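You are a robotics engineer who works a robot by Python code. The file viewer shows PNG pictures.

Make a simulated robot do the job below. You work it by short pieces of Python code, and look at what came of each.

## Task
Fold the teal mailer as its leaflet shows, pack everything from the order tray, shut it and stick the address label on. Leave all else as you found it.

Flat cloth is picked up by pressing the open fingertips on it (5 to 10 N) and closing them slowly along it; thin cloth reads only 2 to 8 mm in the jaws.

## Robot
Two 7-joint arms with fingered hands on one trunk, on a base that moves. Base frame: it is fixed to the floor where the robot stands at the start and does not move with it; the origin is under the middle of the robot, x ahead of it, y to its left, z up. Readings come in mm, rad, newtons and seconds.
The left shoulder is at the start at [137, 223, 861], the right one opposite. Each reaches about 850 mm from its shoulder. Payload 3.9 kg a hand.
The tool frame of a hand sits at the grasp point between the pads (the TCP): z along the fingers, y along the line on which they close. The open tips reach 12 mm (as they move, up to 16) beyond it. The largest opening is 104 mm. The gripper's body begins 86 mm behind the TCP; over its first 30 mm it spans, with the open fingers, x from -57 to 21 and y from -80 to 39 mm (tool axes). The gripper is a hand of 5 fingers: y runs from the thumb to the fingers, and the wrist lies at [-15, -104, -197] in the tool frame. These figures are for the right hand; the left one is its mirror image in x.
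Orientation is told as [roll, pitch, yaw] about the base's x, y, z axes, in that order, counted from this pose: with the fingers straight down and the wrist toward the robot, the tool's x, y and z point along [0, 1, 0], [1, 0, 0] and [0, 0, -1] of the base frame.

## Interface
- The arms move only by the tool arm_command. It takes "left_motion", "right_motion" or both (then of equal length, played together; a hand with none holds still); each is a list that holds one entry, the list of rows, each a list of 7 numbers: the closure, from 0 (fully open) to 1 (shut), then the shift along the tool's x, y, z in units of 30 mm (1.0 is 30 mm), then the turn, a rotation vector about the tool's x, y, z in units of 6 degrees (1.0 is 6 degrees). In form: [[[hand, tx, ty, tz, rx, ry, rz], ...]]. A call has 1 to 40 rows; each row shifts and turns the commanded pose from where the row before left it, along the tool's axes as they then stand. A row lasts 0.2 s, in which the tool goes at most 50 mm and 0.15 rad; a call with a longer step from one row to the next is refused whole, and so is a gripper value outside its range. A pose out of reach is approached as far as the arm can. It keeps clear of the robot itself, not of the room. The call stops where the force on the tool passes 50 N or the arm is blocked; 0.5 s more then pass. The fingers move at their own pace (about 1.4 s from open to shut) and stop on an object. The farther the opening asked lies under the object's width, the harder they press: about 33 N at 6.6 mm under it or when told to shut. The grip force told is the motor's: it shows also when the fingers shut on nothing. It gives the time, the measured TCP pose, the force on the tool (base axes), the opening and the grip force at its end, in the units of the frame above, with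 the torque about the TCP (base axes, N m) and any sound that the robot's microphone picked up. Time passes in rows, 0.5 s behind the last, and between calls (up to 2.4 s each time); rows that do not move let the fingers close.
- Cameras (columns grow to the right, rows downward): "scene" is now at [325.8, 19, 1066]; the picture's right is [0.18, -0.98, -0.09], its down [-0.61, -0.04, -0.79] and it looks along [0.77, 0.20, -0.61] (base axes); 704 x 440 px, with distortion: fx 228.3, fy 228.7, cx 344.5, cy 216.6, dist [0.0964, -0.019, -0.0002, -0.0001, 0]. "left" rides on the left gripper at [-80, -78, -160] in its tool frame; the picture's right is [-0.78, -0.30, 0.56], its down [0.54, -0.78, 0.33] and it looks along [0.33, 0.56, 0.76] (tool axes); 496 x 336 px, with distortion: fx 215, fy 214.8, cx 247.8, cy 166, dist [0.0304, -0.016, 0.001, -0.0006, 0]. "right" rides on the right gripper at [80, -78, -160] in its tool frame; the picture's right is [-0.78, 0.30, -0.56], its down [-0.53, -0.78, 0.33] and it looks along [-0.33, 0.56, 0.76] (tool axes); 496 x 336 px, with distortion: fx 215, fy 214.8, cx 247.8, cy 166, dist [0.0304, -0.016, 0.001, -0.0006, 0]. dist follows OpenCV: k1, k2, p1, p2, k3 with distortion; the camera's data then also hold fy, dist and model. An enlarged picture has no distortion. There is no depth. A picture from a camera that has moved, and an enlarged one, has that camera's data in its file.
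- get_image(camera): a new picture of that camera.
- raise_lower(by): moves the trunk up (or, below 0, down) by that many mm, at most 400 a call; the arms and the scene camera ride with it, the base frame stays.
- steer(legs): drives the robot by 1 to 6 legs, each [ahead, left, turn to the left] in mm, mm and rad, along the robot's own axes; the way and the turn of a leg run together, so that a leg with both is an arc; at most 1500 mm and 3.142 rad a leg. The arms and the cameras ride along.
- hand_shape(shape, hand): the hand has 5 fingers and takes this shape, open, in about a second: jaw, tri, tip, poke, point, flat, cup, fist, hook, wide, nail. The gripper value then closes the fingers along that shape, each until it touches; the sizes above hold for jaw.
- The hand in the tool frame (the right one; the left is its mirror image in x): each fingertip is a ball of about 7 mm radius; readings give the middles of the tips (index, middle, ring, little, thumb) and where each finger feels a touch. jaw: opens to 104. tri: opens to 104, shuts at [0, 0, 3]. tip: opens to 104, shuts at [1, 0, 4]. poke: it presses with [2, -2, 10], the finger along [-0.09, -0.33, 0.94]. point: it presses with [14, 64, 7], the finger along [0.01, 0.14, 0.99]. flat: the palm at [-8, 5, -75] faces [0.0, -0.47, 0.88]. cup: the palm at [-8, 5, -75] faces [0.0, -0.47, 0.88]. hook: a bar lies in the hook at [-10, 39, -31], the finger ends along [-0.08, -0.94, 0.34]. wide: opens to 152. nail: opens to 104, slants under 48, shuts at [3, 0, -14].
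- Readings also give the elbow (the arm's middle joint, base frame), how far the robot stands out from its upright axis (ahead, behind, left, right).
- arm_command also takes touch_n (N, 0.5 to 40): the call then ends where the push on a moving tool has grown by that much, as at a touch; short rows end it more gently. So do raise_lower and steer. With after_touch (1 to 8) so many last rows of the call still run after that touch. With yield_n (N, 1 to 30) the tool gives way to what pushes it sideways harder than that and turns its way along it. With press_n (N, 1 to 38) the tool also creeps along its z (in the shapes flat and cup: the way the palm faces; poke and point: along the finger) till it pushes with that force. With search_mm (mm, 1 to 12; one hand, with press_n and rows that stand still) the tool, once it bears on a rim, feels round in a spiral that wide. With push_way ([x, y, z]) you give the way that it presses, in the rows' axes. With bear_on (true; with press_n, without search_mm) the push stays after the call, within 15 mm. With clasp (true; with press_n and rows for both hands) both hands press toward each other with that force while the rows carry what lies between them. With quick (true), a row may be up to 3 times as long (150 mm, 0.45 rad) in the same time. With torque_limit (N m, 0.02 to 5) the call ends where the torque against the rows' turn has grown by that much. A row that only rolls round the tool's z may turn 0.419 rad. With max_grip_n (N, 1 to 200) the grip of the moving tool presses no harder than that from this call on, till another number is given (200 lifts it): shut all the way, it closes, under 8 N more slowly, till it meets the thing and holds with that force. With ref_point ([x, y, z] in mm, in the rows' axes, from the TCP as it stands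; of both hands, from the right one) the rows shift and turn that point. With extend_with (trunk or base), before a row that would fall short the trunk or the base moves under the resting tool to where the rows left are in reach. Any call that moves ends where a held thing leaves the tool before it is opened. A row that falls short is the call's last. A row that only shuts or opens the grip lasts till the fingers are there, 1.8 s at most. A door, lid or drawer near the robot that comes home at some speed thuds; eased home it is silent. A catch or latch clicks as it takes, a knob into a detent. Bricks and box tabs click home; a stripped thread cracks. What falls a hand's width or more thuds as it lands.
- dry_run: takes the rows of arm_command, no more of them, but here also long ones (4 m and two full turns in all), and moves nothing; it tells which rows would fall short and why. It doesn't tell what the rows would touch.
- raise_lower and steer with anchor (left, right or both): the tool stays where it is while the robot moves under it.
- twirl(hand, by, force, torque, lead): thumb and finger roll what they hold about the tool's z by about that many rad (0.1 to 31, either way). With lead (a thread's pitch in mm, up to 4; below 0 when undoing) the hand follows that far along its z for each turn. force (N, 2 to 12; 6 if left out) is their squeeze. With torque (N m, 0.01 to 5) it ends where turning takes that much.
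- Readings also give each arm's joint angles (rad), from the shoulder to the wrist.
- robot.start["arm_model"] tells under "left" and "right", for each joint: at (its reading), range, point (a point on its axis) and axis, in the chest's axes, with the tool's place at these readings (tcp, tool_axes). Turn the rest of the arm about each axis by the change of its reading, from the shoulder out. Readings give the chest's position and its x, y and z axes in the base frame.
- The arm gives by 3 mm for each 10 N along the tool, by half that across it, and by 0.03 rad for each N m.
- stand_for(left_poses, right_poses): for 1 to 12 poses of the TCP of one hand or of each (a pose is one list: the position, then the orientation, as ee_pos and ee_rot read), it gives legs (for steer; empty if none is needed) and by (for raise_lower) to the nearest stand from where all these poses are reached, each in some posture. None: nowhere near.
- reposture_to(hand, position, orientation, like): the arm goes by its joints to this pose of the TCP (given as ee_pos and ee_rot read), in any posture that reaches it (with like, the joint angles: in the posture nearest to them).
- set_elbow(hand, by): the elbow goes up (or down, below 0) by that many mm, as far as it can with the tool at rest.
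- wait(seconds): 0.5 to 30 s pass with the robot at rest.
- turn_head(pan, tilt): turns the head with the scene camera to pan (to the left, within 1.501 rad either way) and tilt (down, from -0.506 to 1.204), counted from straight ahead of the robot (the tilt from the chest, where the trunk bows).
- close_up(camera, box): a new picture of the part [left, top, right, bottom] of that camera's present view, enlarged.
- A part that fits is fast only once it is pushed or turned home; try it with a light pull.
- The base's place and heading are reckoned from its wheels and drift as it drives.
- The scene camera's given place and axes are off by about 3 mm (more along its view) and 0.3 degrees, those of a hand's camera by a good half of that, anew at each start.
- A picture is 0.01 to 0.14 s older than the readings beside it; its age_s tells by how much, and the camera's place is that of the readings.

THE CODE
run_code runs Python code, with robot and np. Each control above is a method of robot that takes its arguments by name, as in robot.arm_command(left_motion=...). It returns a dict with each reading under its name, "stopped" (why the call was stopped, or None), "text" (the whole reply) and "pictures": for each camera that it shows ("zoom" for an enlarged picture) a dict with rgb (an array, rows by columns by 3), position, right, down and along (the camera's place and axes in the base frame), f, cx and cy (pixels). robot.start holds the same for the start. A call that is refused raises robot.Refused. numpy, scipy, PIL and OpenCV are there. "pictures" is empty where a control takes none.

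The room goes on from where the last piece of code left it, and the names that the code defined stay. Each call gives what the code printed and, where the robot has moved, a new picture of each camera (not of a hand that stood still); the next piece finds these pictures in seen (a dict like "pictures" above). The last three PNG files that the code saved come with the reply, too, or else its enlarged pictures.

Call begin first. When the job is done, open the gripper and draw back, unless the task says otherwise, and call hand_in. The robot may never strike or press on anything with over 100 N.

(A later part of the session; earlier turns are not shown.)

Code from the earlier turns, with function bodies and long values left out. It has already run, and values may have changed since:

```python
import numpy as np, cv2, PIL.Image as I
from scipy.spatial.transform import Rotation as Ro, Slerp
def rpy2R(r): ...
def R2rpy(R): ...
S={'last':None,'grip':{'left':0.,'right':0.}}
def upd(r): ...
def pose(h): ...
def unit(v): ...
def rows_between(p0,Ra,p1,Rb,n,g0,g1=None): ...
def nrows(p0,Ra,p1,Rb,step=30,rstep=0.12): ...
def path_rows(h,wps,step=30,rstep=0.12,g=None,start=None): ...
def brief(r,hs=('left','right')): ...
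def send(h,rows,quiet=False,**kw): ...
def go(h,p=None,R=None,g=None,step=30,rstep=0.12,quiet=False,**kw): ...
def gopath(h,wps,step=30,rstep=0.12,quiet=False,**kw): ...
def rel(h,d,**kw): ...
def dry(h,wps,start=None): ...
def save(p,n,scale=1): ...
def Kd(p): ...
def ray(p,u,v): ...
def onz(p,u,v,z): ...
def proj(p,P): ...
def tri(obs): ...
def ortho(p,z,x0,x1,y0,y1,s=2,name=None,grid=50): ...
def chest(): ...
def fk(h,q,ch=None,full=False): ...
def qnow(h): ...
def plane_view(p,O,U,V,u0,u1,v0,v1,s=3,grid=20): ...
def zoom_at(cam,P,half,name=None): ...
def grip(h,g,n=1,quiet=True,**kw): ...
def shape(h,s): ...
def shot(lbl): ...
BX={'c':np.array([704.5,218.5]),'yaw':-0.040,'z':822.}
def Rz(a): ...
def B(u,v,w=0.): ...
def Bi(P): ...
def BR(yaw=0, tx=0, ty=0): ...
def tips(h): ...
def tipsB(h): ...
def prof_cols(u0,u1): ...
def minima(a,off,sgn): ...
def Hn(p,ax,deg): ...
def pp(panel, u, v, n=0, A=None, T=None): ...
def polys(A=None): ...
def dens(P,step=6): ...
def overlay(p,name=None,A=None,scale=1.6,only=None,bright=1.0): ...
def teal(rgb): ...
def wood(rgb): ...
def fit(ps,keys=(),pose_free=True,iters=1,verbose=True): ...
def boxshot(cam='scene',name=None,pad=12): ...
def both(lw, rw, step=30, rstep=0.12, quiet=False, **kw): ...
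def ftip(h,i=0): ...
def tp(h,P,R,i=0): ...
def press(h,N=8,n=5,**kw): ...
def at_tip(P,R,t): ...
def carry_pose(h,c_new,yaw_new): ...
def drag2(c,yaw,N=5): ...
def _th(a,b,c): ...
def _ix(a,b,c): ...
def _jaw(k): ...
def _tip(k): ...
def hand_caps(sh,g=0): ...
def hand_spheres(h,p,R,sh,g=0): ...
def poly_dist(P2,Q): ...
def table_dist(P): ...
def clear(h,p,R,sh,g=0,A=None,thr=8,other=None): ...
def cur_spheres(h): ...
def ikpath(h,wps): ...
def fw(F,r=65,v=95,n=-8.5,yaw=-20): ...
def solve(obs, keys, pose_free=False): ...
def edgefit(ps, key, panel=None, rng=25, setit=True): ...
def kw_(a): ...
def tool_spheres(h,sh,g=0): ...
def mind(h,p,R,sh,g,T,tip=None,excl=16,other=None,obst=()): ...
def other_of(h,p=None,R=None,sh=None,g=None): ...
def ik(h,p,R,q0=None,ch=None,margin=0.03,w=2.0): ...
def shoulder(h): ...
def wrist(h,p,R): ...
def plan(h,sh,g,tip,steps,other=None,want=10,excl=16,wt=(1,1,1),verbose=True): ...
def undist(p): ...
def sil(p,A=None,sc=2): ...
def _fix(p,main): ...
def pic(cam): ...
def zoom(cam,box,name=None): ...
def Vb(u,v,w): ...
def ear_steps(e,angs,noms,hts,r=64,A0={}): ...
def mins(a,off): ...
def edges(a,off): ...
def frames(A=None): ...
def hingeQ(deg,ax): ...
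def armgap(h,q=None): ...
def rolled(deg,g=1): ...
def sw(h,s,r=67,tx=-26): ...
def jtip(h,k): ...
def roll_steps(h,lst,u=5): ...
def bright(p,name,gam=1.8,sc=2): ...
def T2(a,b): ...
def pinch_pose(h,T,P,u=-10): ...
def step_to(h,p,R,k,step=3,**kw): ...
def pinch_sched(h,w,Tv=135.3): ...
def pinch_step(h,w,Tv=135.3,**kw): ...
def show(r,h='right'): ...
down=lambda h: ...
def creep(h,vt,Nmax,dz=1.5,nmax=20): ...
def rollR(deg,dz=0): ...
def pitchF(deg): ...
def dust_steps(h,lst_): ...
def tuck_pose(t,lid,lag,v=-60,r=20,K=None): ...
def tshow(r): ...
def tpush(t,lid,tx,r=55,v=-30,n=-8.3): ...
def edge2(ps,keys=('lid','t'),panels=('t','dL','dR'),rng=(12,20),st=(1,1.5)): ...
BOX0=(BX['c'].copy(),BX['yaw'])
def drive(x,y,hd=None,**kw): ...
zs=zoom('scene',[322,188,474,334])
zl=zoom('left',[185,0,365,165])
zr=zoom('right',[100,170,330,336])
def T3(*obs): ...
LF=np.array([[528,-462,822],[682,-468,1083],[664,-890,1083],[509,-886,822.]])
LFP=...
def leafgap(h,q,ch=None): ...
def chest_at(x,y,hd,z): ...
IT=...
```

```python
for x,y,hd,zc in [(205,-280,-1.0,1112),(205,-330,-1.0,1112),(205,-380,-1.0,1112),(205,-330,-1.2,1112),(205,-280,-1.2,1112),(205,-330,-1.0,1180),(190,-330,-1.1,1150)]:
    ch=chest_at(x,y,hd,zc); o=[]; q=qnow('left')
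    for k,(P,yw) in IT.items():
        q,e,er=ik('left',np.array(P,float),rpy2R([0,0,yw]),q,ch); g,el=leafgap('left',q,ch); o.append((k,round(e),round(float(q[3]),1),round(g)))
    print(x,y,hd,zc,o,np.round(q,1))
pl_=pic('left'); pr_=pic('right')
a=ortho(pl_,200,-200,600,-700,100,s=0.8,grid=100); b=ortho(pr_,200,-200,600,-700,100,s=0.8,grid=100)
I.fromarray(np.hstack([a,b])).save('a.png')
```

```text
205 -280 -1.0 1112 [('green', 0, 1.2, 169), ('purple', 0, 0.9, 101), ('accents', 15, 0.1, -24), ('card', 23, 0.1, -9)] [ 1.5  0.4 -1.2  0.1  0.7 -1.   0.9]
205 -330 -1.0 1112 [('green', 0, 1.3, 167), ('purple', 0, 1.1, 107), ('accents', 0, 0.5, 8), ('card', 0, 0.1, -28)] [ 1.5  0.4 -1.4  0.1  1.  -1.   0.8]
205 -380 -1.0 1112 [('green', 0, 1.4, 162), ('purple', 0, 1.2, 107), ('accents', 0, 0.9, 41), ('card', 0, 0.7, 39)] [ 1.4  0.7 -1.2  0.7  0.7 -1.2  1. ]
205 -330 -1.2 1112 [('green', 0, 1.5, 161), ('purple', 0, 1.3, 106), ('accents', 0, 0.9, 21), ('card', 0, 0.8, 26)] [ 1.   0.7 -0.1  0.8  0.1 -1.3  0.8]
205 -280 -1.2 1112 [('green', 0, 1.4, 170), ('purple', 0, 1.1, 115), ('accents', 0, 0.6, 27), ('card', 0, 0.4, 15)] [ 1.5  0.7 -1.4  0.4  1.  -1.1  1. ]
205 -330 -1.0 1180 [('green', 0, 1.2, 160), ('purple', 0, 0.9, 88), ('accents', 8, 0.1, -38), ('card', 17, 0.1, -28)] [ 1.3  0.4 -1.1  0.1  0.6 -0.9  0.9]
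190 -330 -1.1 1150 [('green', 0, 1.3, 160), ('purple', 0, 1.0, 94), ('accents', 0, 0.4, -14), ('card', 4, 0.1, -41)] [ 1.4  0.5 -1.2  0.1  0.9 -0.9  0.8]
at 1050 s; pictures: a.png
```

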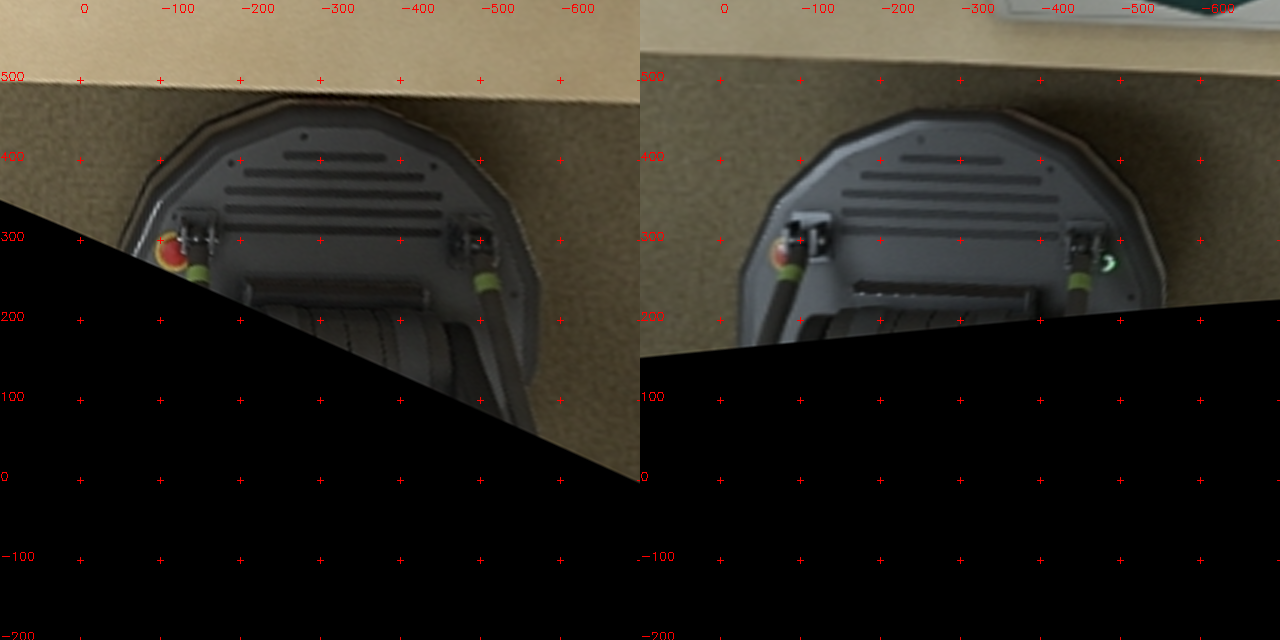

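```python
for x,y,hd,zc in [(208,-420,-1.0,1112),(208,-460,-1.0,1112),(208,-420,-1.15,1112),(208,-460,-1.15,1112),(208,-500,-1.1,1112)]:
    ch=chest_at(x,y,hd,zc); o=[]; q=np.array([1.3,0.8,-1.3,1.4,1.8,-1.2,-0.5])
    for k,(P,yw) in IT.items():
        q,e,er=ik('left',np.array(P,float),rpy2R([0,0,yw]),q,ch); g,el=leafgap('left',q,ch); o.append((k,round(e),round(float(q[3]),1),round(g)))
    print(x,y,hd,zc,o,np.round(q,1))
def body(P,yaw=None):
    X,Y,H=S['last']['robot x, y, heading']; return np.r_[X,Y,0]+Rz(H)@np.array(P,float)
def bodyR(yaw,tx=0):
    return rpy2R([0,0,S['last']['robot x, y, heading'][2]+yaw])@Ro.from_euler('x',tx,degrees=True).as_matrix()
for P,yw,tx in [((350,-220,1300),1.1,-25),((330,-180,1320),1.3,-40),((380,-180,1330),1.3,-45)]:
    q,e,er=ik('right',body(P),bodyR(yw,tx)); print(P,np.round(q,1),round(e),np.round(fk('right',q,full=True)[2][3]-body((0,0,0))))
```

```text
208 -420 -1.0 1112 [('green', 0, 1.4, 156), ('purple', 0, 1.3, 103), ('accents', 0, 1.1, 47), ('card', 0, 0.9, 48)] [ 1.5  0.9 -1.5  0.9  0.9 -1.1  1.1]
208 -460 -1.0 1112 [('green', 0, 1.5, 148), ('purple', 0, 1.4, 97), ('accents', 0, 1.2, 45), ('card', 0, 1.1, 43)] [ 1.5  1.1 -1.5  1.1  0.9 -1.1  1.2]
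208 -420 -1.15 1112 [('green', 0, 1.5, 152), ('purple', 0, 1.4, 103), ('accents', 0, 1.2, 49), ('card', 0, 1.1, 49)] [ 1.5  1.2 -1.6  1.1  1.  -1.1  1.2]
208 -460 -1.15 1112 [('green', 0, 1.5, 143), ('purple', 0, 1.5, 95), ('accents', 0, 1.3, 39), ('card', 0, 1.2, 39)] [ 1.5  1.3 -1.6  1.2  1.  -1.1  1.2]
208 -500 -1.1 1112 [('green', 0, 1.5, 134), ('purple', 0, 1.5, 86), ('accents', 0, 1.4, 30), ('card', 0, 1.3, 29)] [ 1.5  1.3 -1.6  1.3  1.  -1.1  1.2]
(350, -220, 1300) [ 0.9  1.1 -0.2  2.1  2.  -1.4 -0.2] 0 [ 121. -521. 1205.]
(330, -180, 1320) [ 0.8  0.8  0.1  2.1  2.  -1.4 -0.2] 0 [ 163. -473. 1136.]
(380, -180, 1330) [ 0.8  0.8 -0.   1.9  2.  -1.3 -0.4] 0 [ 177. -466. 1141.]
at 1050 s; pictures: none, as the robot has not moved
```

```python
PL=body((300,500,1230)); RLb=bodyR(-0.5)
print(ikpath('left',[(PL,RLb)]))
r=both([(PL,RLb)],[(body((330,-180,1320)),bodyR(1.3,-40))],quiet=True); print(r['left_elbow'],r['right_elbow'],r['stands out'],r['left_joint angles'],r['right_joint angles'])
r=upd(robot.raise_lower(by=-163)); print(r['chest position'],r['left_ee_pos'],r['right_ee_pos'],r['right_elbow'],r['stands out'])
r=drive(200,-300)
r=drive(208,-430,-1.05)
print(r['left_ee_pos'],r['left_elbow'],r['right_ee_pos'],r['right_elbow'])
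r=upd(robot.turn_head(pan=0.85,tilt=0.65))
```

```text
[(array([ 0.23,  1.2 ,  0.74,  1.79,  1.6 , -1.98, -0.32]), np.float64(0.1), np.float64(0.0))]
[155.8, 239.0, 1333.8] [319.5, -818.5, 1190.9] [388.0, 300.0, 615.0, 597.0] [1.119, 1.92, -0.787, 1.789, 2.128, -1.319, -0.524] [0.766, 1.133, -0.093, 2.112, 2.239, -1.108, -0.417]
[209.2, -297.2, 1112.9] [524.3, 195.6, 1069.5] [535.7, -485.5, 1158.1] [369.2, -798.0, 984.4] [388.0, 404.0, 617.0, 574.0]
base [196.7, -299.8, -0.033] None
base [215.3, -435.5, -1.029] None
[797.1, -429.7, 1067.5] [627.3, -99.7, 1172.6] [230.2, -809.4, 1156.4] [-125.1, -834.4, 987.2]
at 1068 s; pictures: scene, right, left
```

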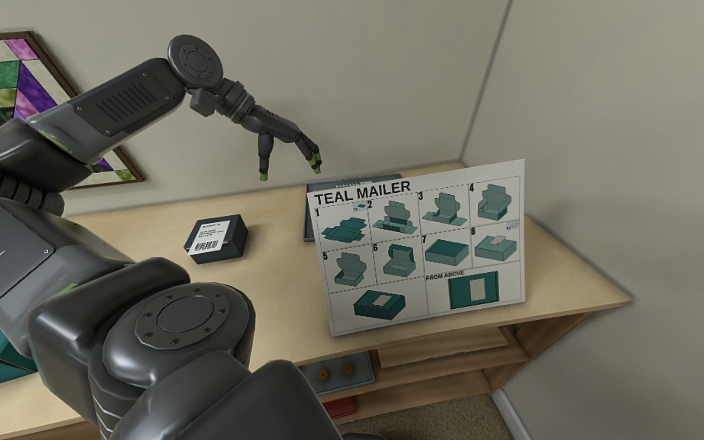

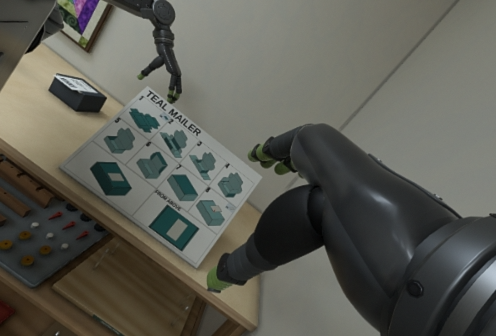

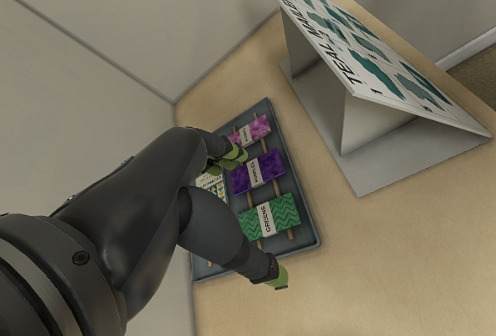

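```python
z1=zoom('left',[185,100,335,260]); 
RY=rpy2R([0,0,-1.57])
r=go('left',[950,-450,1010],RY,step=20,quiet=True); print(r['left_elbow'],leafgap('left',qnow('left')),r['left_joint angles'])
z2=zoom('left',[200,90,380,270])
bright(z1,'a.png',1.5,2); bright(z2,'b.png',1.5,2); print(z1['position'],z2['position'])
```

```text
[712.5, -200.3, 1113.6] (169.49206853501911, array([ 714.967, -197.946, 1113.23 ])) [1.162, 1.559, -0.716, 1.161, 1.937, -1.494, -0.902]
[ 715.4 -352.9 1226.8] [ 871.6 -374.  1166.3]
at 1074 s; pictures: scene, left, a.png, b.png
```

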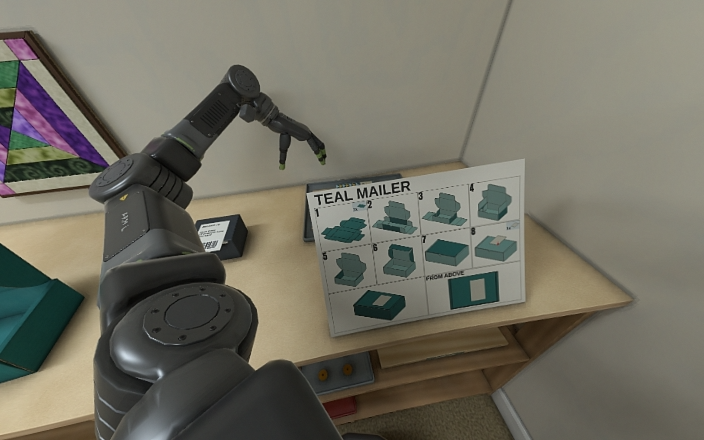

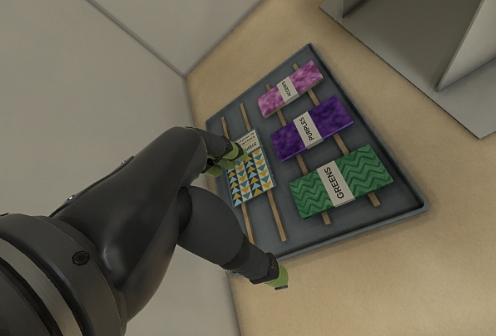

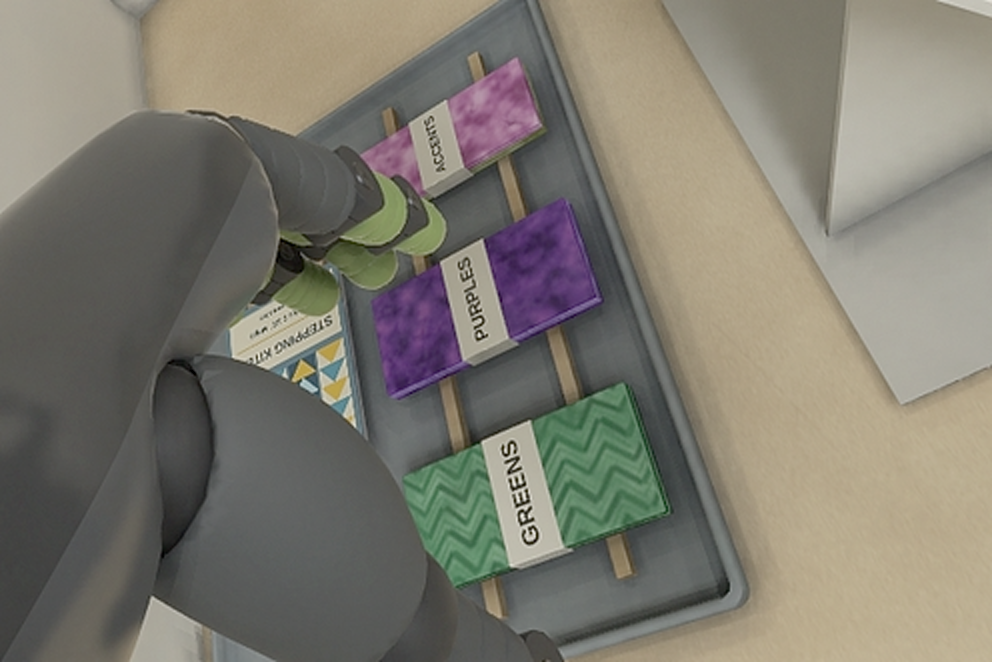

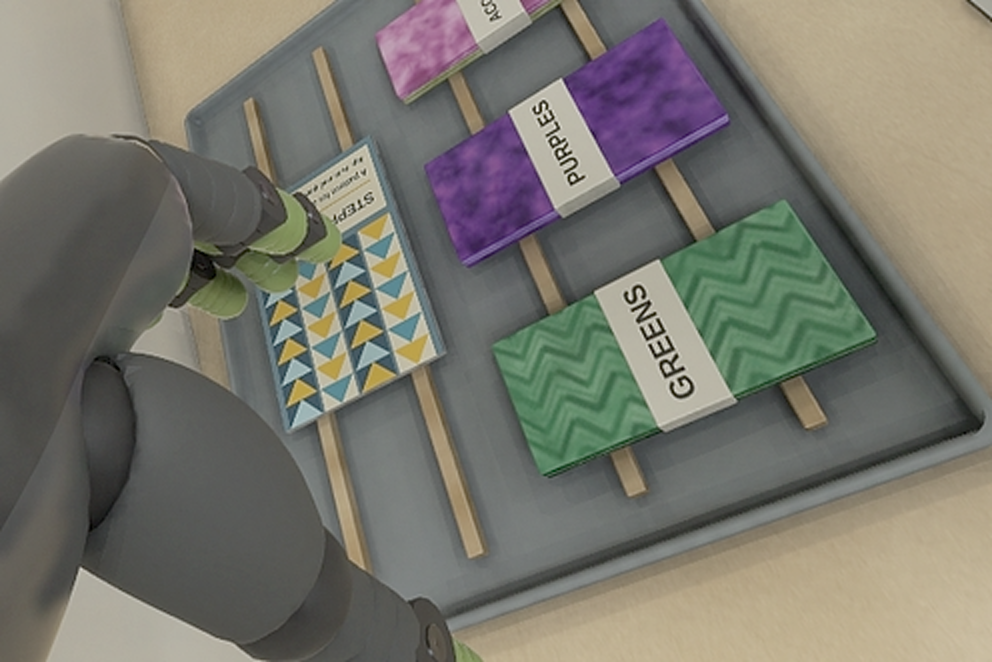

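```python
G=[T3((z1,625,381),(z2,785,199)),T3((z1,668,512),(z2,877,336)),T3((z1,402,478),(z2,492,346)),T3((z1,457,587),(z2,541,473))]
Pu=[T3((z1,568,197),(z2,662,18)),T3((z1,601,297),(z2,727,114)),T3((z1,372,299),(z2,425,166)),T3((z1,390,394),(z2,461,256))]
for g in G+Pu: print(g)
print('rail ends',T3((z1,626,576),(z2,817,425)),T3((z1,497,615),(z2,637,495)))
def O2(p,c,r_,z): return np.round(onz(p,(c+0.5)/2-0.5,(r_+0.5)/2-0.5,z),1)
print('card',[O2(z2,*q,834) for q in ((372,136),(444,350),(286,428))])
print('accents',[O2(z1,*q,843) for q in ((518,57),(543,124))],[O2(z2,*q,843) for q in ((376,32),(400,96))])
print('green side bottom',O2(z2,737,402,843),O2(z2,733,396,843))
print('leaflet foot',O2(z1,902,404,821))
```

```text
(array([ 823.9, -520.8,  838.2]), array([0.2, 0.2]))
(array([ 829.7, -457.4,  838.1]), array([0.6, 0.6]))
(array([ 956.5, -531. ,  840.9]), array([0.2, 0.2]))
(array([ 978.9, -486.7,  777.8]), array([1.8, 1.8]))
(array([ 813.5, -633.4,  834.2]), array([1., 1.]))
(array([ 819.2, -569.7,  834.3]), array([0.9, 0.9]))
(array([ 947. , -643.5,  837.9]), array([0.3, 0.3]))
(array([ 950.3, -579.7,  841.5]), array([0.9, 0.9]))
rail ends (array([ 862.8, -442.1,  826.9]), array([0.2, 0.2])) (array([ 934. , -449.8,  823.8]), array([0.7, 0.7]))
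card [array([ 967.5, -687.6,  834. ]), array([ 980.7, -546. ,  834. ]), array([1079.2, -556.1,  834. ])]
accents [array([ 803.7, -731.5,  843. ]), array([ 806.9, -677.7,  843. ])] [array([ 935.3, -744.5,  843. ]), array([ 940.3, -690.5,  843. ])]
green side bottom [ 881.3 -458.6  843. ] [ 881.3 -461.2  843. ]
leaflet foot [ 723.9 -461.   821. ]
at 1074 s; pictures: none, as the robot has not moved
```

```python
shape('left','tri'); r=grip('left',0.17,3); print(r['left_fingertips'],r['left_width'])
Cg=np.array([893,-494.3,837.]); Rg_=rpy2R([0,0,-np.pi/2-0.077])
r=go('left',Cg+[0,0,45],Rg_,step=20,quiet=True); print(leafgap('left',qnow('left')))
z=zoom('left',[170,80,400,320]); 
im=cv2.resize(z['rgb'],None,fx=2,fy=2)
for P in [(823.9,-520.8,839),(829.7,-457.4,839),(956.5,-531,839),(962.2,-467.7,839)]:
    u,v=(proj(z,P)[0]+0.5)*2; cv2.circle(im,(int(u),int(v)),4,(255,0,0),-1)
I.fromarray(im).save('a.png'); print(np.round(tips('left'),1))
```

```text
[[-8.9, 50.1, 3.6], [8.1, 50.5, 3.5], [25.2, -7.2, -55.0], [35.6, -7.9, -62.2], [-0.2, -51.1, 3.1]] 85.6
(164.46560420303737, array([ 701.952, -175.987, 1125.595]))
[[ 879.3 -542.5  879.8]
 [ 896.2 -544.1  879.9]
 [ 917.4 -488.1  938.6]
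 [ 927.9 -488.1  945.8]
 [ 895.3 -442.2  880.7]]
at 1081 s; pictures: scene, left, a.png
```

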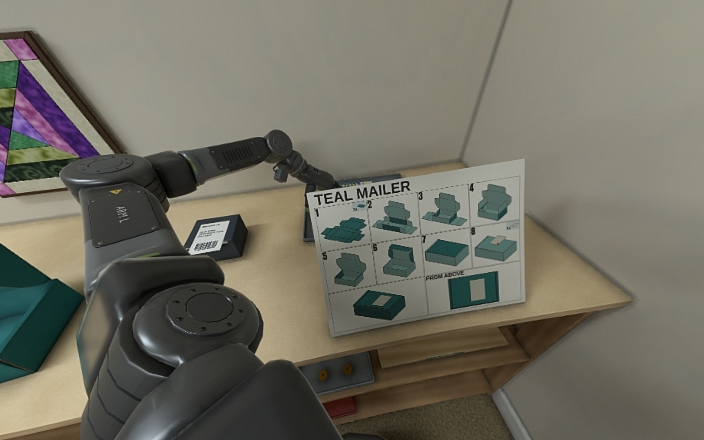

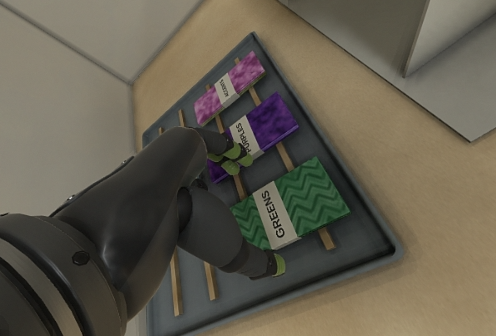

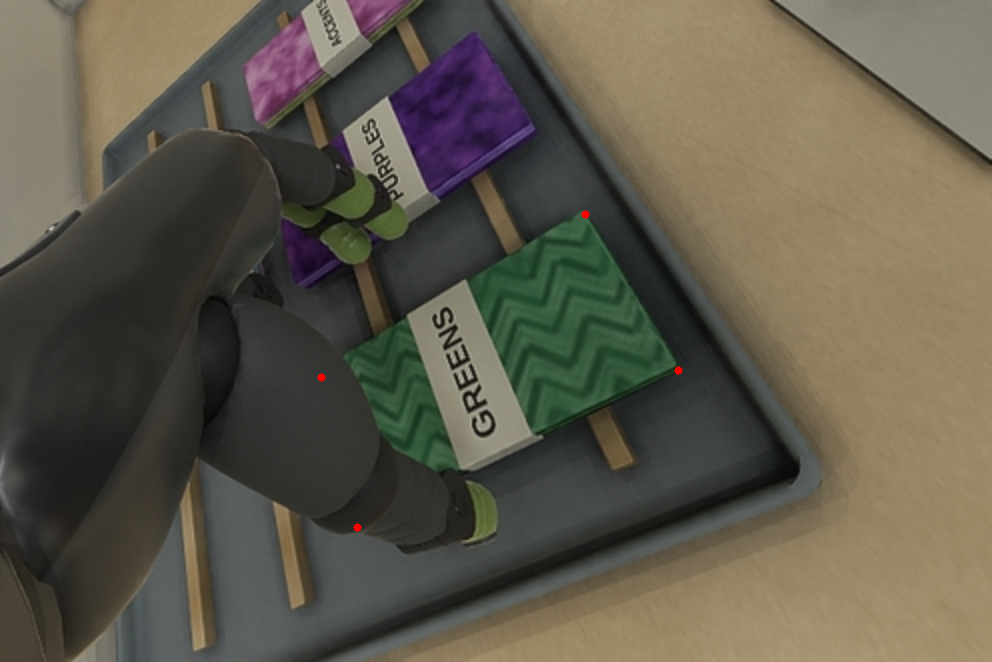

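```python
Cg=Cg+[1.5,-0.5,-1]
r=go('left',Cg,Rg_,step=8,touch_n=3,quiet=True); brief(r,('left',)); print(np.round(tips('left'),1))
r=grip('left',0.55,5,max_grip_n=12); brief(r,('left',)); print(np.round(tips('left'),1))
r=rel('left',[0,0,40],step=8,quiet=True); brief(r,('left',))
z=zoom('left',[170,80,400,320]); bright(z,'a.png',1.4,2)
```

```text
left pos [895.6, -497.2, 836.7] rot [-0.003, -0.009, -1.653] F [0.6, -0.4, 0.3] T [-0.08, -0.02, 0.0] w 85.7 gf 0.1
  stopped: None | left_touch: [-, [13.3, 51.8, 11.7], -, -, -] ; left joints allow a turn about the tool's z of: [2.094, -0.524]
[[ 882.6 -546.4  833.6]
 [ 900.1 -547.9  833. ]
 [ 921.5 -491.6  891.6]
 [ 932.  -491.7  898.7]
 [ 899.6 -446.3  833.1]]
left pos [894.6, -497.1, 836.7] rot [-0.003, -0.007, -1.653] F [0.2, 1.1, 1.1] T [0.04, 0.0, 0.0] w 57.4 gf 12.0
  stopped: None | left_mean force: [0.04, -0.1, 1.05] ; left_touch: [[-8.8, 29.8, 4.0], [8.1, 30.9, 4.3], -, -, [-0.1, -34.0, 3.4]] ; right_mean force: [0.06, 0.05, -0.12] ; left joints allow a turn about the tool's z of: [2.094, -0.524]
[[ 882.4 -530.2  832.7]
 [ 900.2 -533.1  832.8]
 [ 920.5 -492.1  899.2]
 [ 932.1 -493.7  905. ]
 [ 897.9 -459.1  833.4]]
left pos [894.5, -496.1, 875.8] rot [-0.003, -0.007, -1.653] F [0.1, 0.5, 0.0] T [0.01, 0.02, -0.01] w 57.2 gf 12.1
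  stopped: None | left_touch: [[-8.9, 29.7, 4.1], [9.4, 30.2, 4.6], -, -, [-0.6, -33.0, 2.8]] ; left joints allow a turn about the tool's z of: [2.094, -3.665]
at 1086 s; pictures: scene, left, a.png
```

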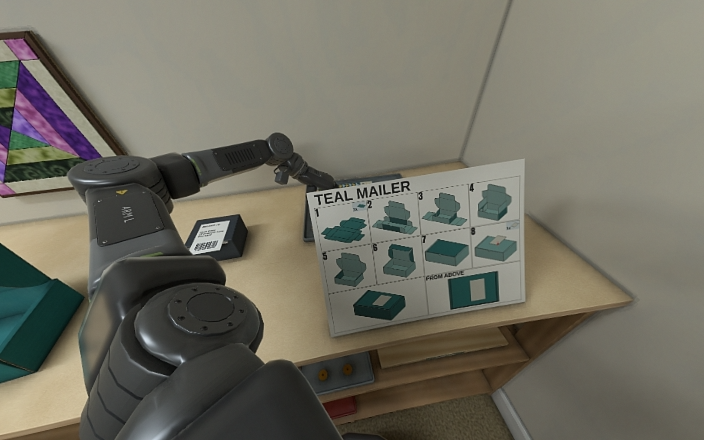

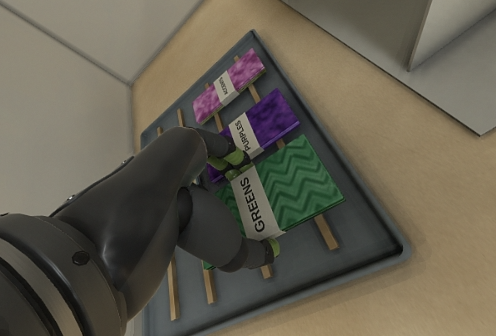

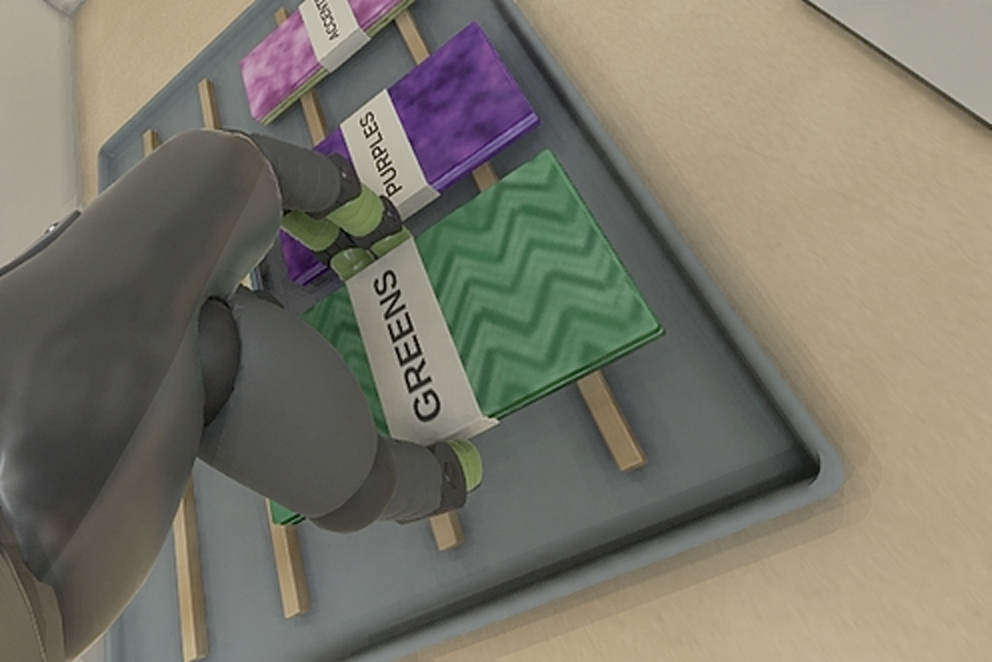

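```python
def to_box():
    r=go('left',[800,-400,1000],rpy2R([0,0,-1.55]),step=20,quiet=True); print('w',r['left_width'],r['stopped'])
    drive(205,-340); r=drive(190,-150,0.08)
    r=upd(robot.turn_head(pan=0.6,tilt=0.8)); print('w',r['left_width'],r['left_ee_pos'])
    return r
r=rel('left',[0,0,70],step=15,quiet=True)
to_box()
BX['c']=BOX0[0].copy(); BX['yaw']=BOX0[1]
z=boxshot(pad=25); fit(z,[]); overlay(z,'a.png',scale=1.3,bright=1.4)
```

```text
w 57.2 None
base [200.5, -336.6, -1.034] None
base [194.9, -147.0, 0.057] None
w 57.2 [440.0, 382.4, 1000.8]
fit c [688.999 231.072] yaw 0.0832 {} score 0.989
at 1098 s; pictures: scene, right, left, a.png
```

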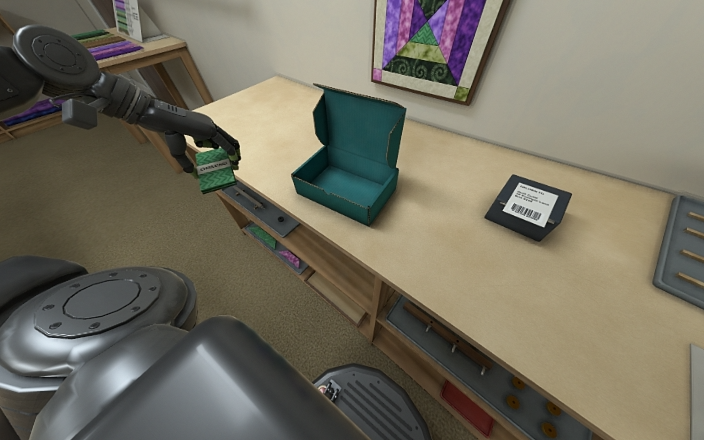

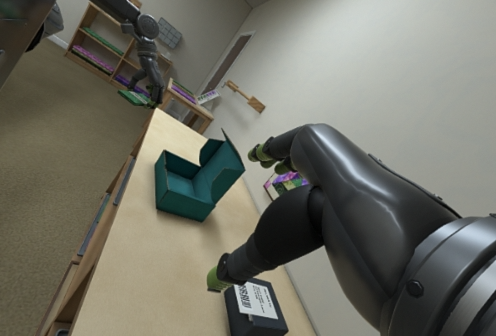

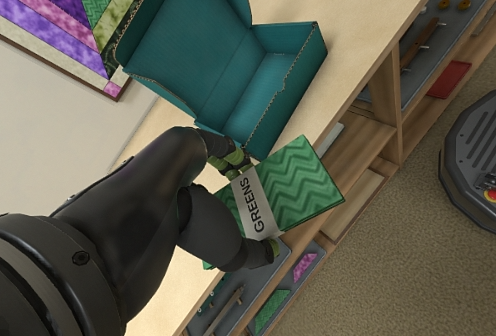

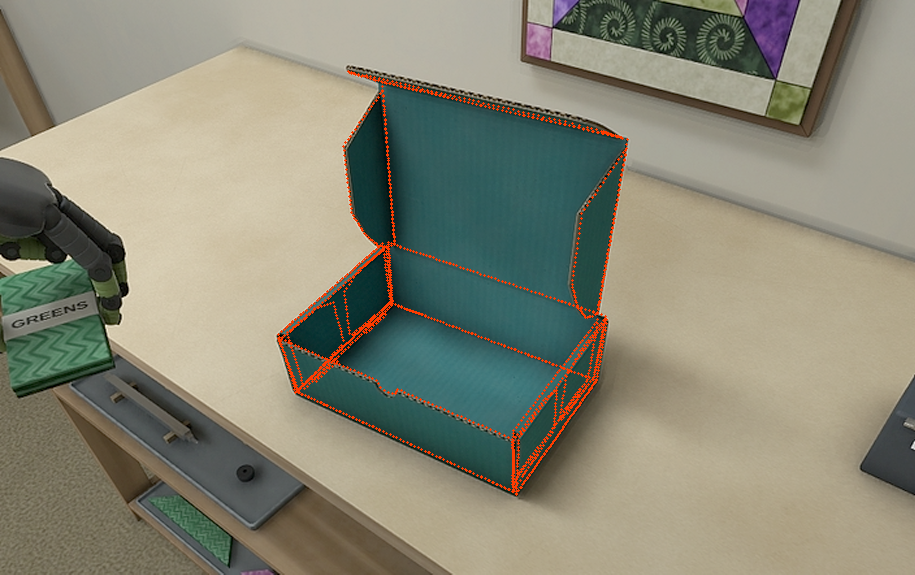

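```python
def place(u,v,w,gopen,yaw=0,sh='jaw',hw=115):
    R=BR(yaw); Ws=[(B(-150,50,hw+10),R),(B(u,v,hw),R),(B(u,v,w+15),R)]
    print([clear('left',p,R_,sh,gopen,thr=10) for p,R_ in Ws+[(B(u,v,w),R)]],[(np.round(q,1).tolist(),e) for q,e,er in ikpath('left',Ws)])
    r=gopath('left',Ws[:2],step=18,rstep=0.1,quiet=True); print('w',r['left_width'],r['stopped'])
    return r
r=place(0,0,8,0.25)
z=boxshot(pad=25); zl=undist(pic('left')); overlay(z,'a.png',scale=1.3,bright=1.4); overlay(zl,'b.png',scale=1.8,bright=1.4)
```

```text
[[], [], [], [('index', 'floor', -2.5), ('index', 'table', -0.2), ('thumb', 'floor', -2.0), ('thumb', 'table', 0.2), ('rest', 'floor', -3.7), ('rest', 'table', -1.5)]] [([1.2, 1.8, -1.0, 2.3, 1.3, -1.0, 0.7], np.float64(0.0)), ([1.3, 1.2, -1.1, 1.9, 1.1, -1.2, 0.7], np.float64(0.0)), ([1.2, 1.2, -1.2, 1.9, 1.0, -1.0, 0.8], np.float64(0.0))]
w 57.4 None
at 1102 s; pictures: scene, left, a.png, b.png
```

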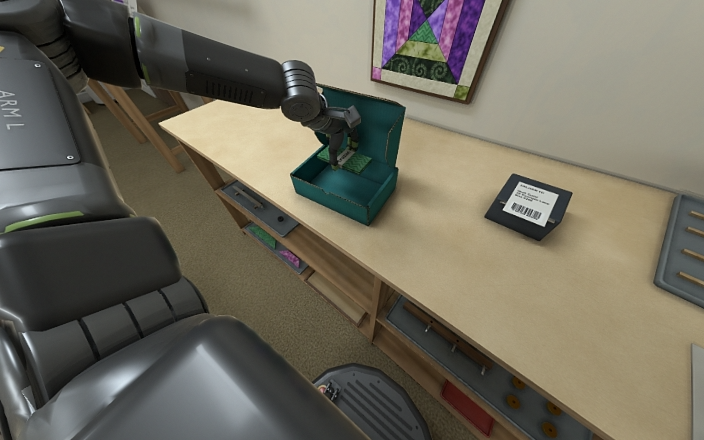

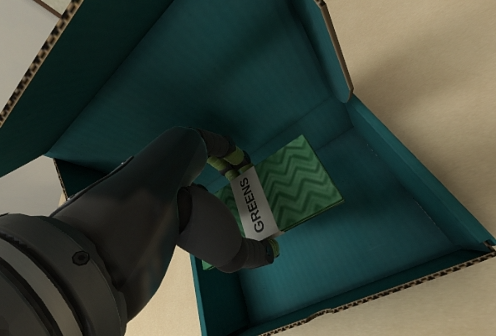

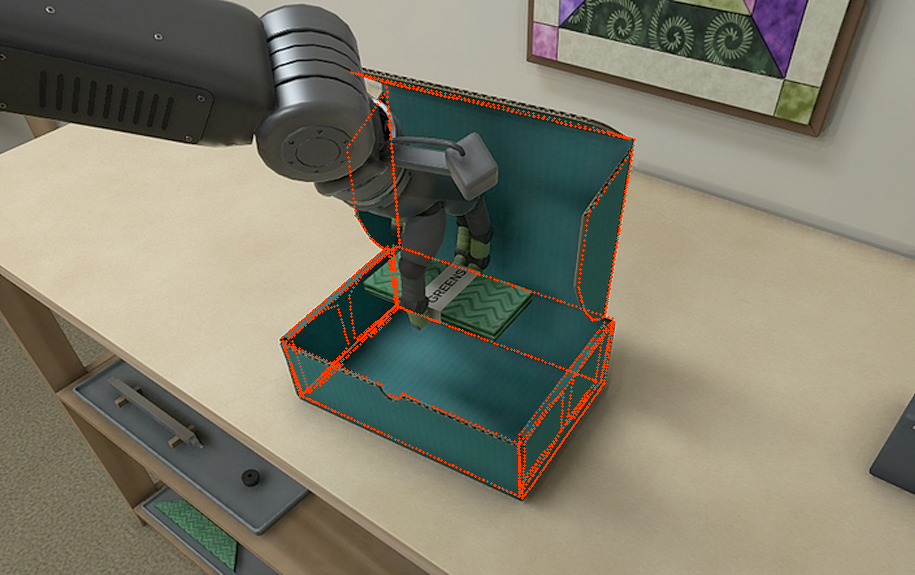

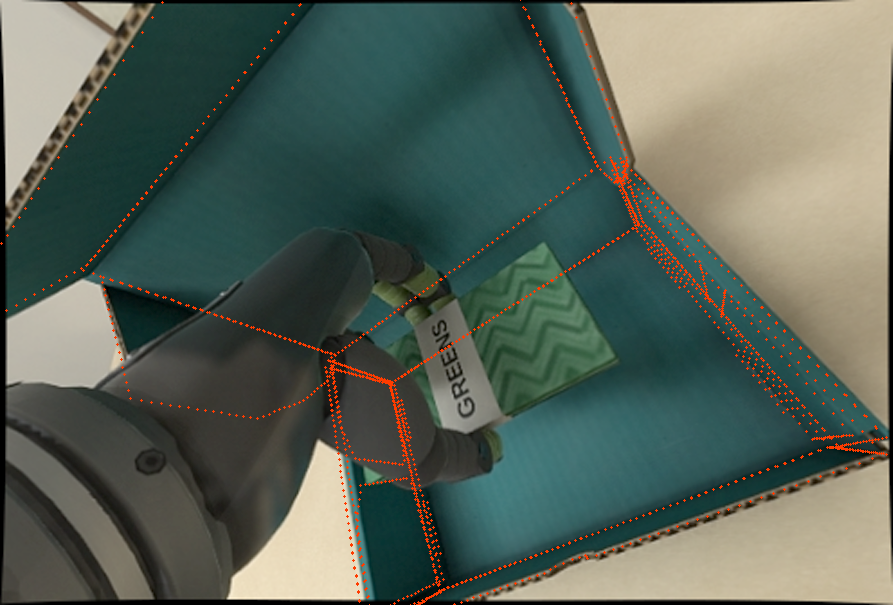

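```python
def setdown(w,gopen,hw=115):
    b=Bi(pose('left')[0])
    r=go('left',B(b[0],b[1],w+12),None,step=14,quiet=True)
    r=go('left',B(b[0],b[1],w-6),None,step=2.5,touch_n=2,quiet=True); print('down',np.round(Bi(pose('left')[0]),1),r['left_contact_force'],r['stopped'])
    if r['stopped']: rel('left',[0,0,0.8],quiet=True)
    r=grip('left',gopen,4); print(r['left_width'],[l for l in r['text'].split('\n') if 'heard' in l])
    r=go('left',B(b[0],b[1],hw),None,step=14,quiet=True)
    r=go('left',B(-150,80,hw+20),None,step=25,quiet=True)
    return r
r=setdown(12,0.25)
z=boxshot(pad=25); fit(z,[]); bright(z,'a.png',1.3,1.3)
```

```text
down [ 4.1  0.3 14.2] [0.3, 0.7, 1.2] stopped in row 7 (left hand): the force on the tool changed by as much as was asked; the commanded pose now lies on the row's line, as far along as the tool got
78.5 []
fit c [689.09  230.802] yaw 0.0903 {} score 0.984
at 1114 s; pictures: scene, left, a.png
```

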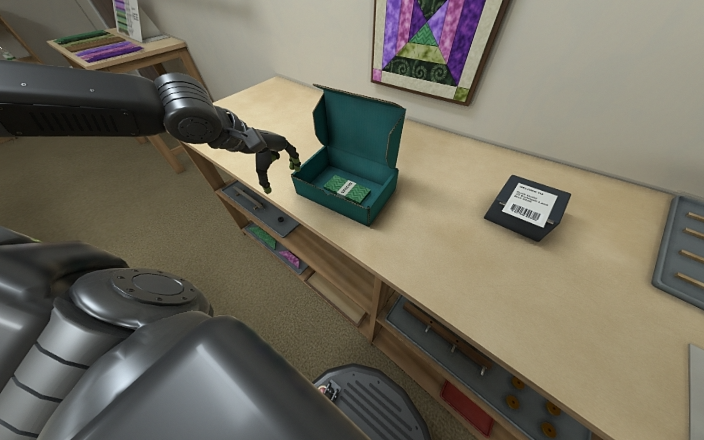

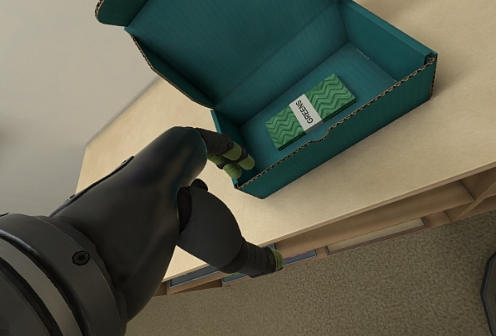

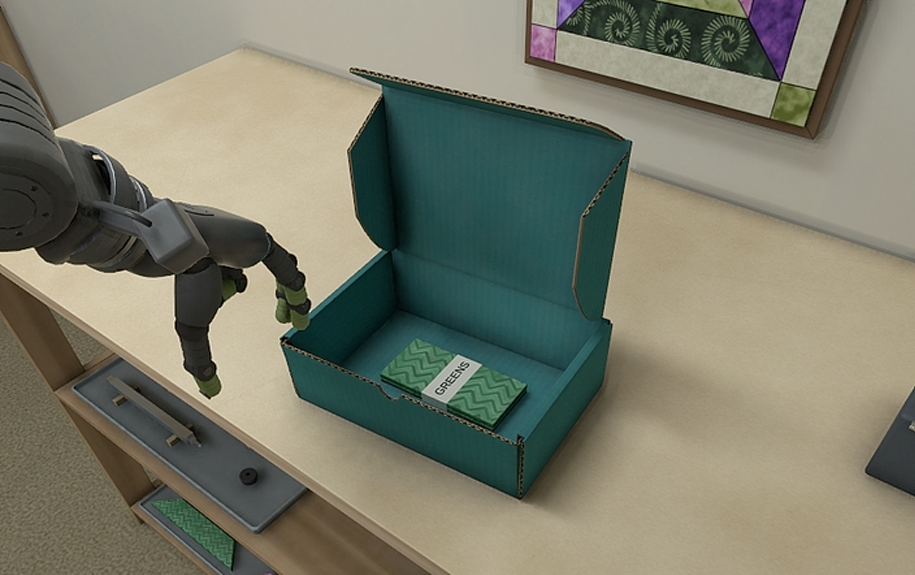

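```python
def to_tray():
    r=go('left',body((275,515,1000)),bodyR(-0.52),step=25,quiet=True)
    drive(198,-335); r=drive(205,-430,-1.05)
    r=upd(robot.turn_head(pan=0.85,tilt=0.65)); print(r['left_ee_pos'],r['left_elbow'])
to_tray()
r=go('left',[900,-540,950],RY,step=20,quiet=True); print(leafgap('left',qnow('left')))
z2=zoom('left',[200,90,380,270]); bright(z2,'a.png',1.5,2)
```

```text
base [201.4, -340.2, 0.063] None
base [205.0, -433.2, -1.021] None
[789.9, -392.2, 1002.9] [583.9, -76.5, 1199.8]
(144.70226800436447, array([ 714.495, -211.234, 1096.326]))
at 1126 s; pictures: scene, right, left, a.png
```

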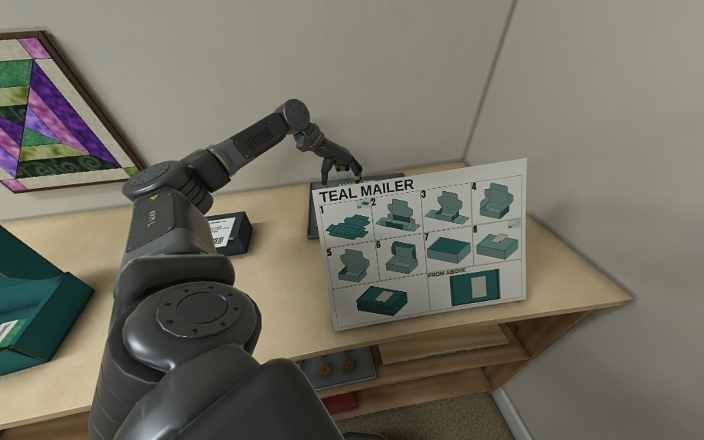

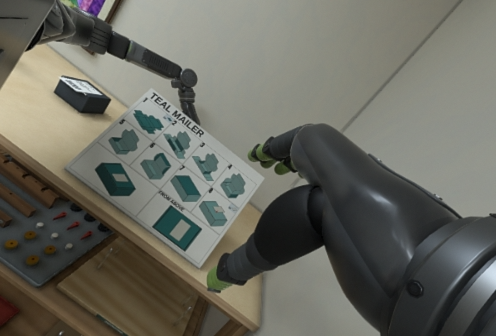

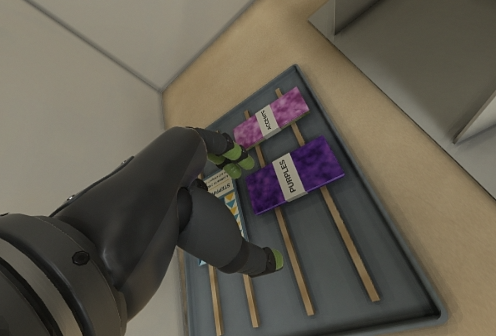

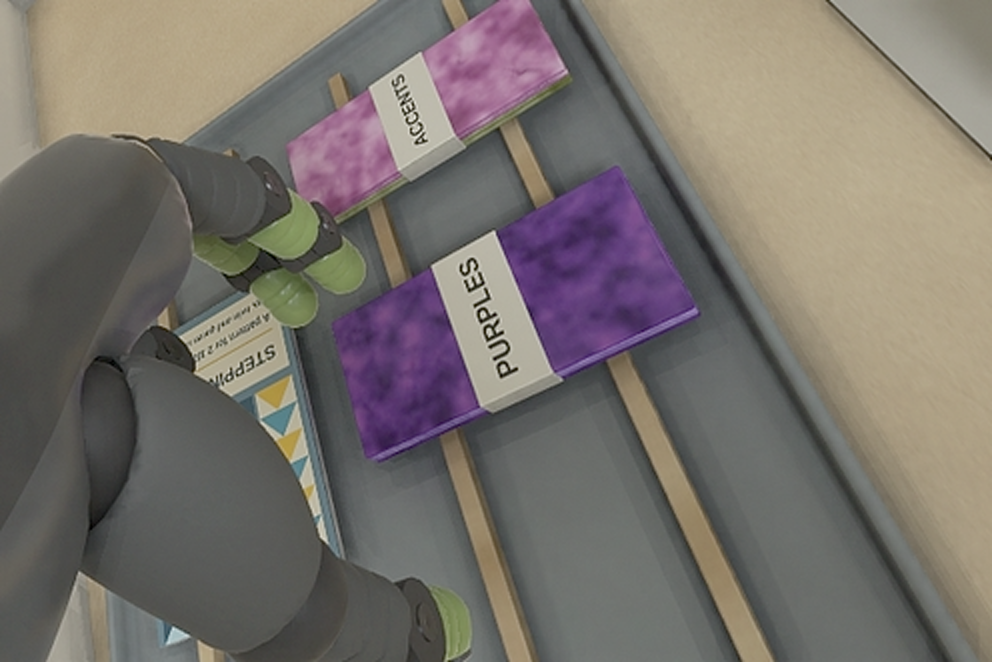

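```python
def rect(p,pts,zt):
    C=np.array([O2(p,*q,zt) for q in pts]); c=C.mean(0); d=(C[2]+C[3]-C[0]-C[1])/2
    print(C,'centre',c,'len',np.linalg.norm(d),'wid',np.linalg.norm(C[0]+C[3]-C[1]-C[2])/2,'ang',np.arctan2(d[1],d[0])); return c,np.arctan2(d[1],d[0])
def pick(c,ang,gopen=0.17,gshut=0.55,zt=836):
    R=rpy2R([0,0,-np.pi/2+ang]); C=np.array([c[0],c[1],zt])
    grip('left',gopen,2)
    r=go('left',C+[0,0,40],R,step=20,quiet=True); print('gap',leafgap('left',qnow('left')))
    r=go('left',C,R,step=8,touch_n=3,quiet=True); print(r['left_ee_pos'],r['stopped'],r.get('left_touch'))
    if r['left_ee_pos'][2]>zt+3: return r
    r=grip('left',gshut,5,max_grip_n=12); print(r['left_width'],r['left_grasp_force'],r.get('left_touch'))
    r=rel('left',[0,0,40],step=8,quiet=True); print(r['left_width'],r.get('left_touch'),r['stopped'])
    return r
c,ang=rect(z2,[(620,167),(696,304),(366,452),(333,323)],839)
r=pick(c,ang)
z=zoom('left',[170,80,400,320]); bright(z,'a.png',1.4,1.5)
```

```text
[[ 814.3 -631.8  839. ]
 [ 819.3 -570.6  839. ]
 [ 953.1 -584.   839. ]
 [ 947.9 -644.3  839. ]] centre [ 883.65  -607.675  839.   ] len 134.3256956058669 wid 60.9636982145932 ang -0.09655743618799689
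gap (105.57241128119205, array([ 726.665, -261.954, 1055.421]))
[883.3, -608.2, 836.5] None [None, [11.4, 51.6, 12.0], None, None, None]
56.4 12.0 [[-8.9, 31.5, 5.3], [8.8, 29.2, 3.3], None, None, [0.9, -34.7, 3.9]]
58.2 [[-7.6, 28.5, 2.8], [9.0, 29.2, 3.0], None, None, [1.1, -33.0, 3.0]] None
at 1134 s; pictures: scene, left, a.png
```

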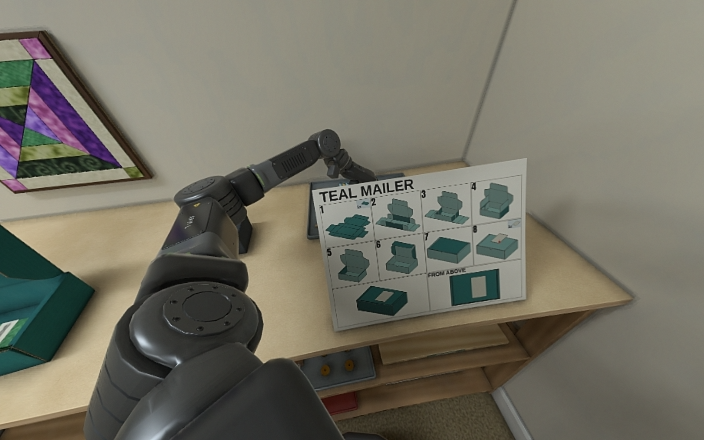

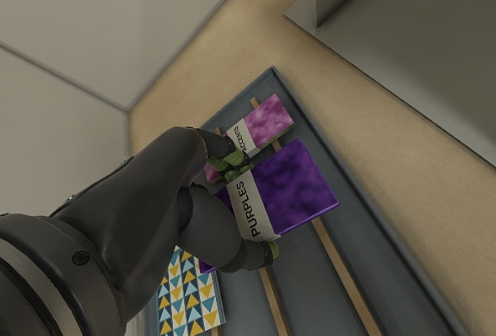

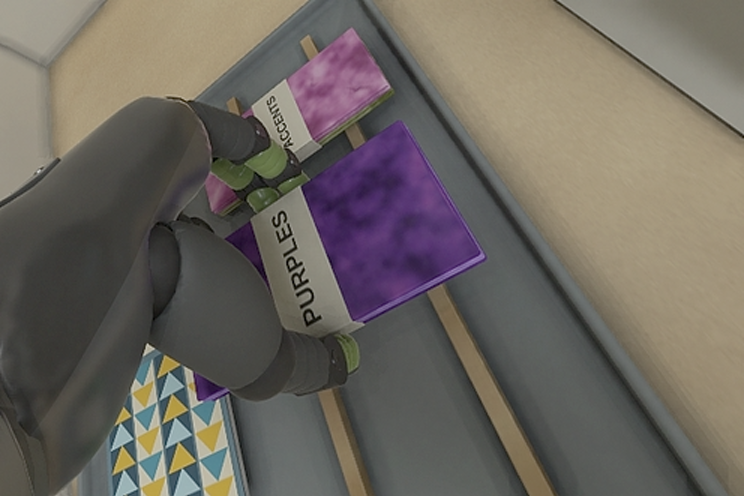

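```python
r=go('left',[875,-500,960],None,step=18,quiet=True)
to_box()
z=boxshot(pad=25); fit(z,[])
def blob(p,f,w):
    a=cv2.GaussianBlur(p['rgb'],(0,0),0.8).astype(float)+1; m=f(a[...,0],a[...,1],a[...,2])
    ys,xs=np.nonzero(m); Q=np.array([Bi(onz(p,x,y,822+w)) for x,y in zip(xs[::5],ys[::5])]); Q=Q[(abs(Q[:,0])<80)&(abs(Q[:,1])<115)]
    print('u',np.percentile(Q[:,0],[1,99]),'v',np.percentile(Q[:,1],[1,99])); return Q
Q=blob(z,lambda r,g,b:(g>1.25*b)&(g>1.3*r),9)
r=place(0,0,17,0.25)
z=boxshot(pad=25); bright(z,'a.png',1.3,1.3)
```

```text
w 58.2 None
base [203.9, -341.8, -1.016] None
base [193.4, -141.7, 0.075] None
w 56.0 [445.8, 399.0, 998.3]
fit c [689.17  230.553] yaw 0.0868 {} score 0.982
u [-44.676  36.234] v [-106.119   64.804]
[[], [], [], [('index', 'floor', 6.5), ('index', 'table', 8.8), ('thumb', 'floor', 7.0), ('thumb', 'table', 9.2), ('rest', 'floor', 5.3), ('rest', 'table', 7.5)]] [([1.1, 1.8, -1.0, 2.3, 1.3, -1.1, 0.7], np.float64(0.0)), ([1.3, 1.2, -1.0, 1.9, 1.1, -1.3, 0.7], np.float64(0.0)), ([1.2, 1.2, -1.1, 1.9, 1.0, -1.1, 0.8], np.float64(0.0))]
w 57.0 None
at 1151 s; pictures: scene, right, left, a.png
```

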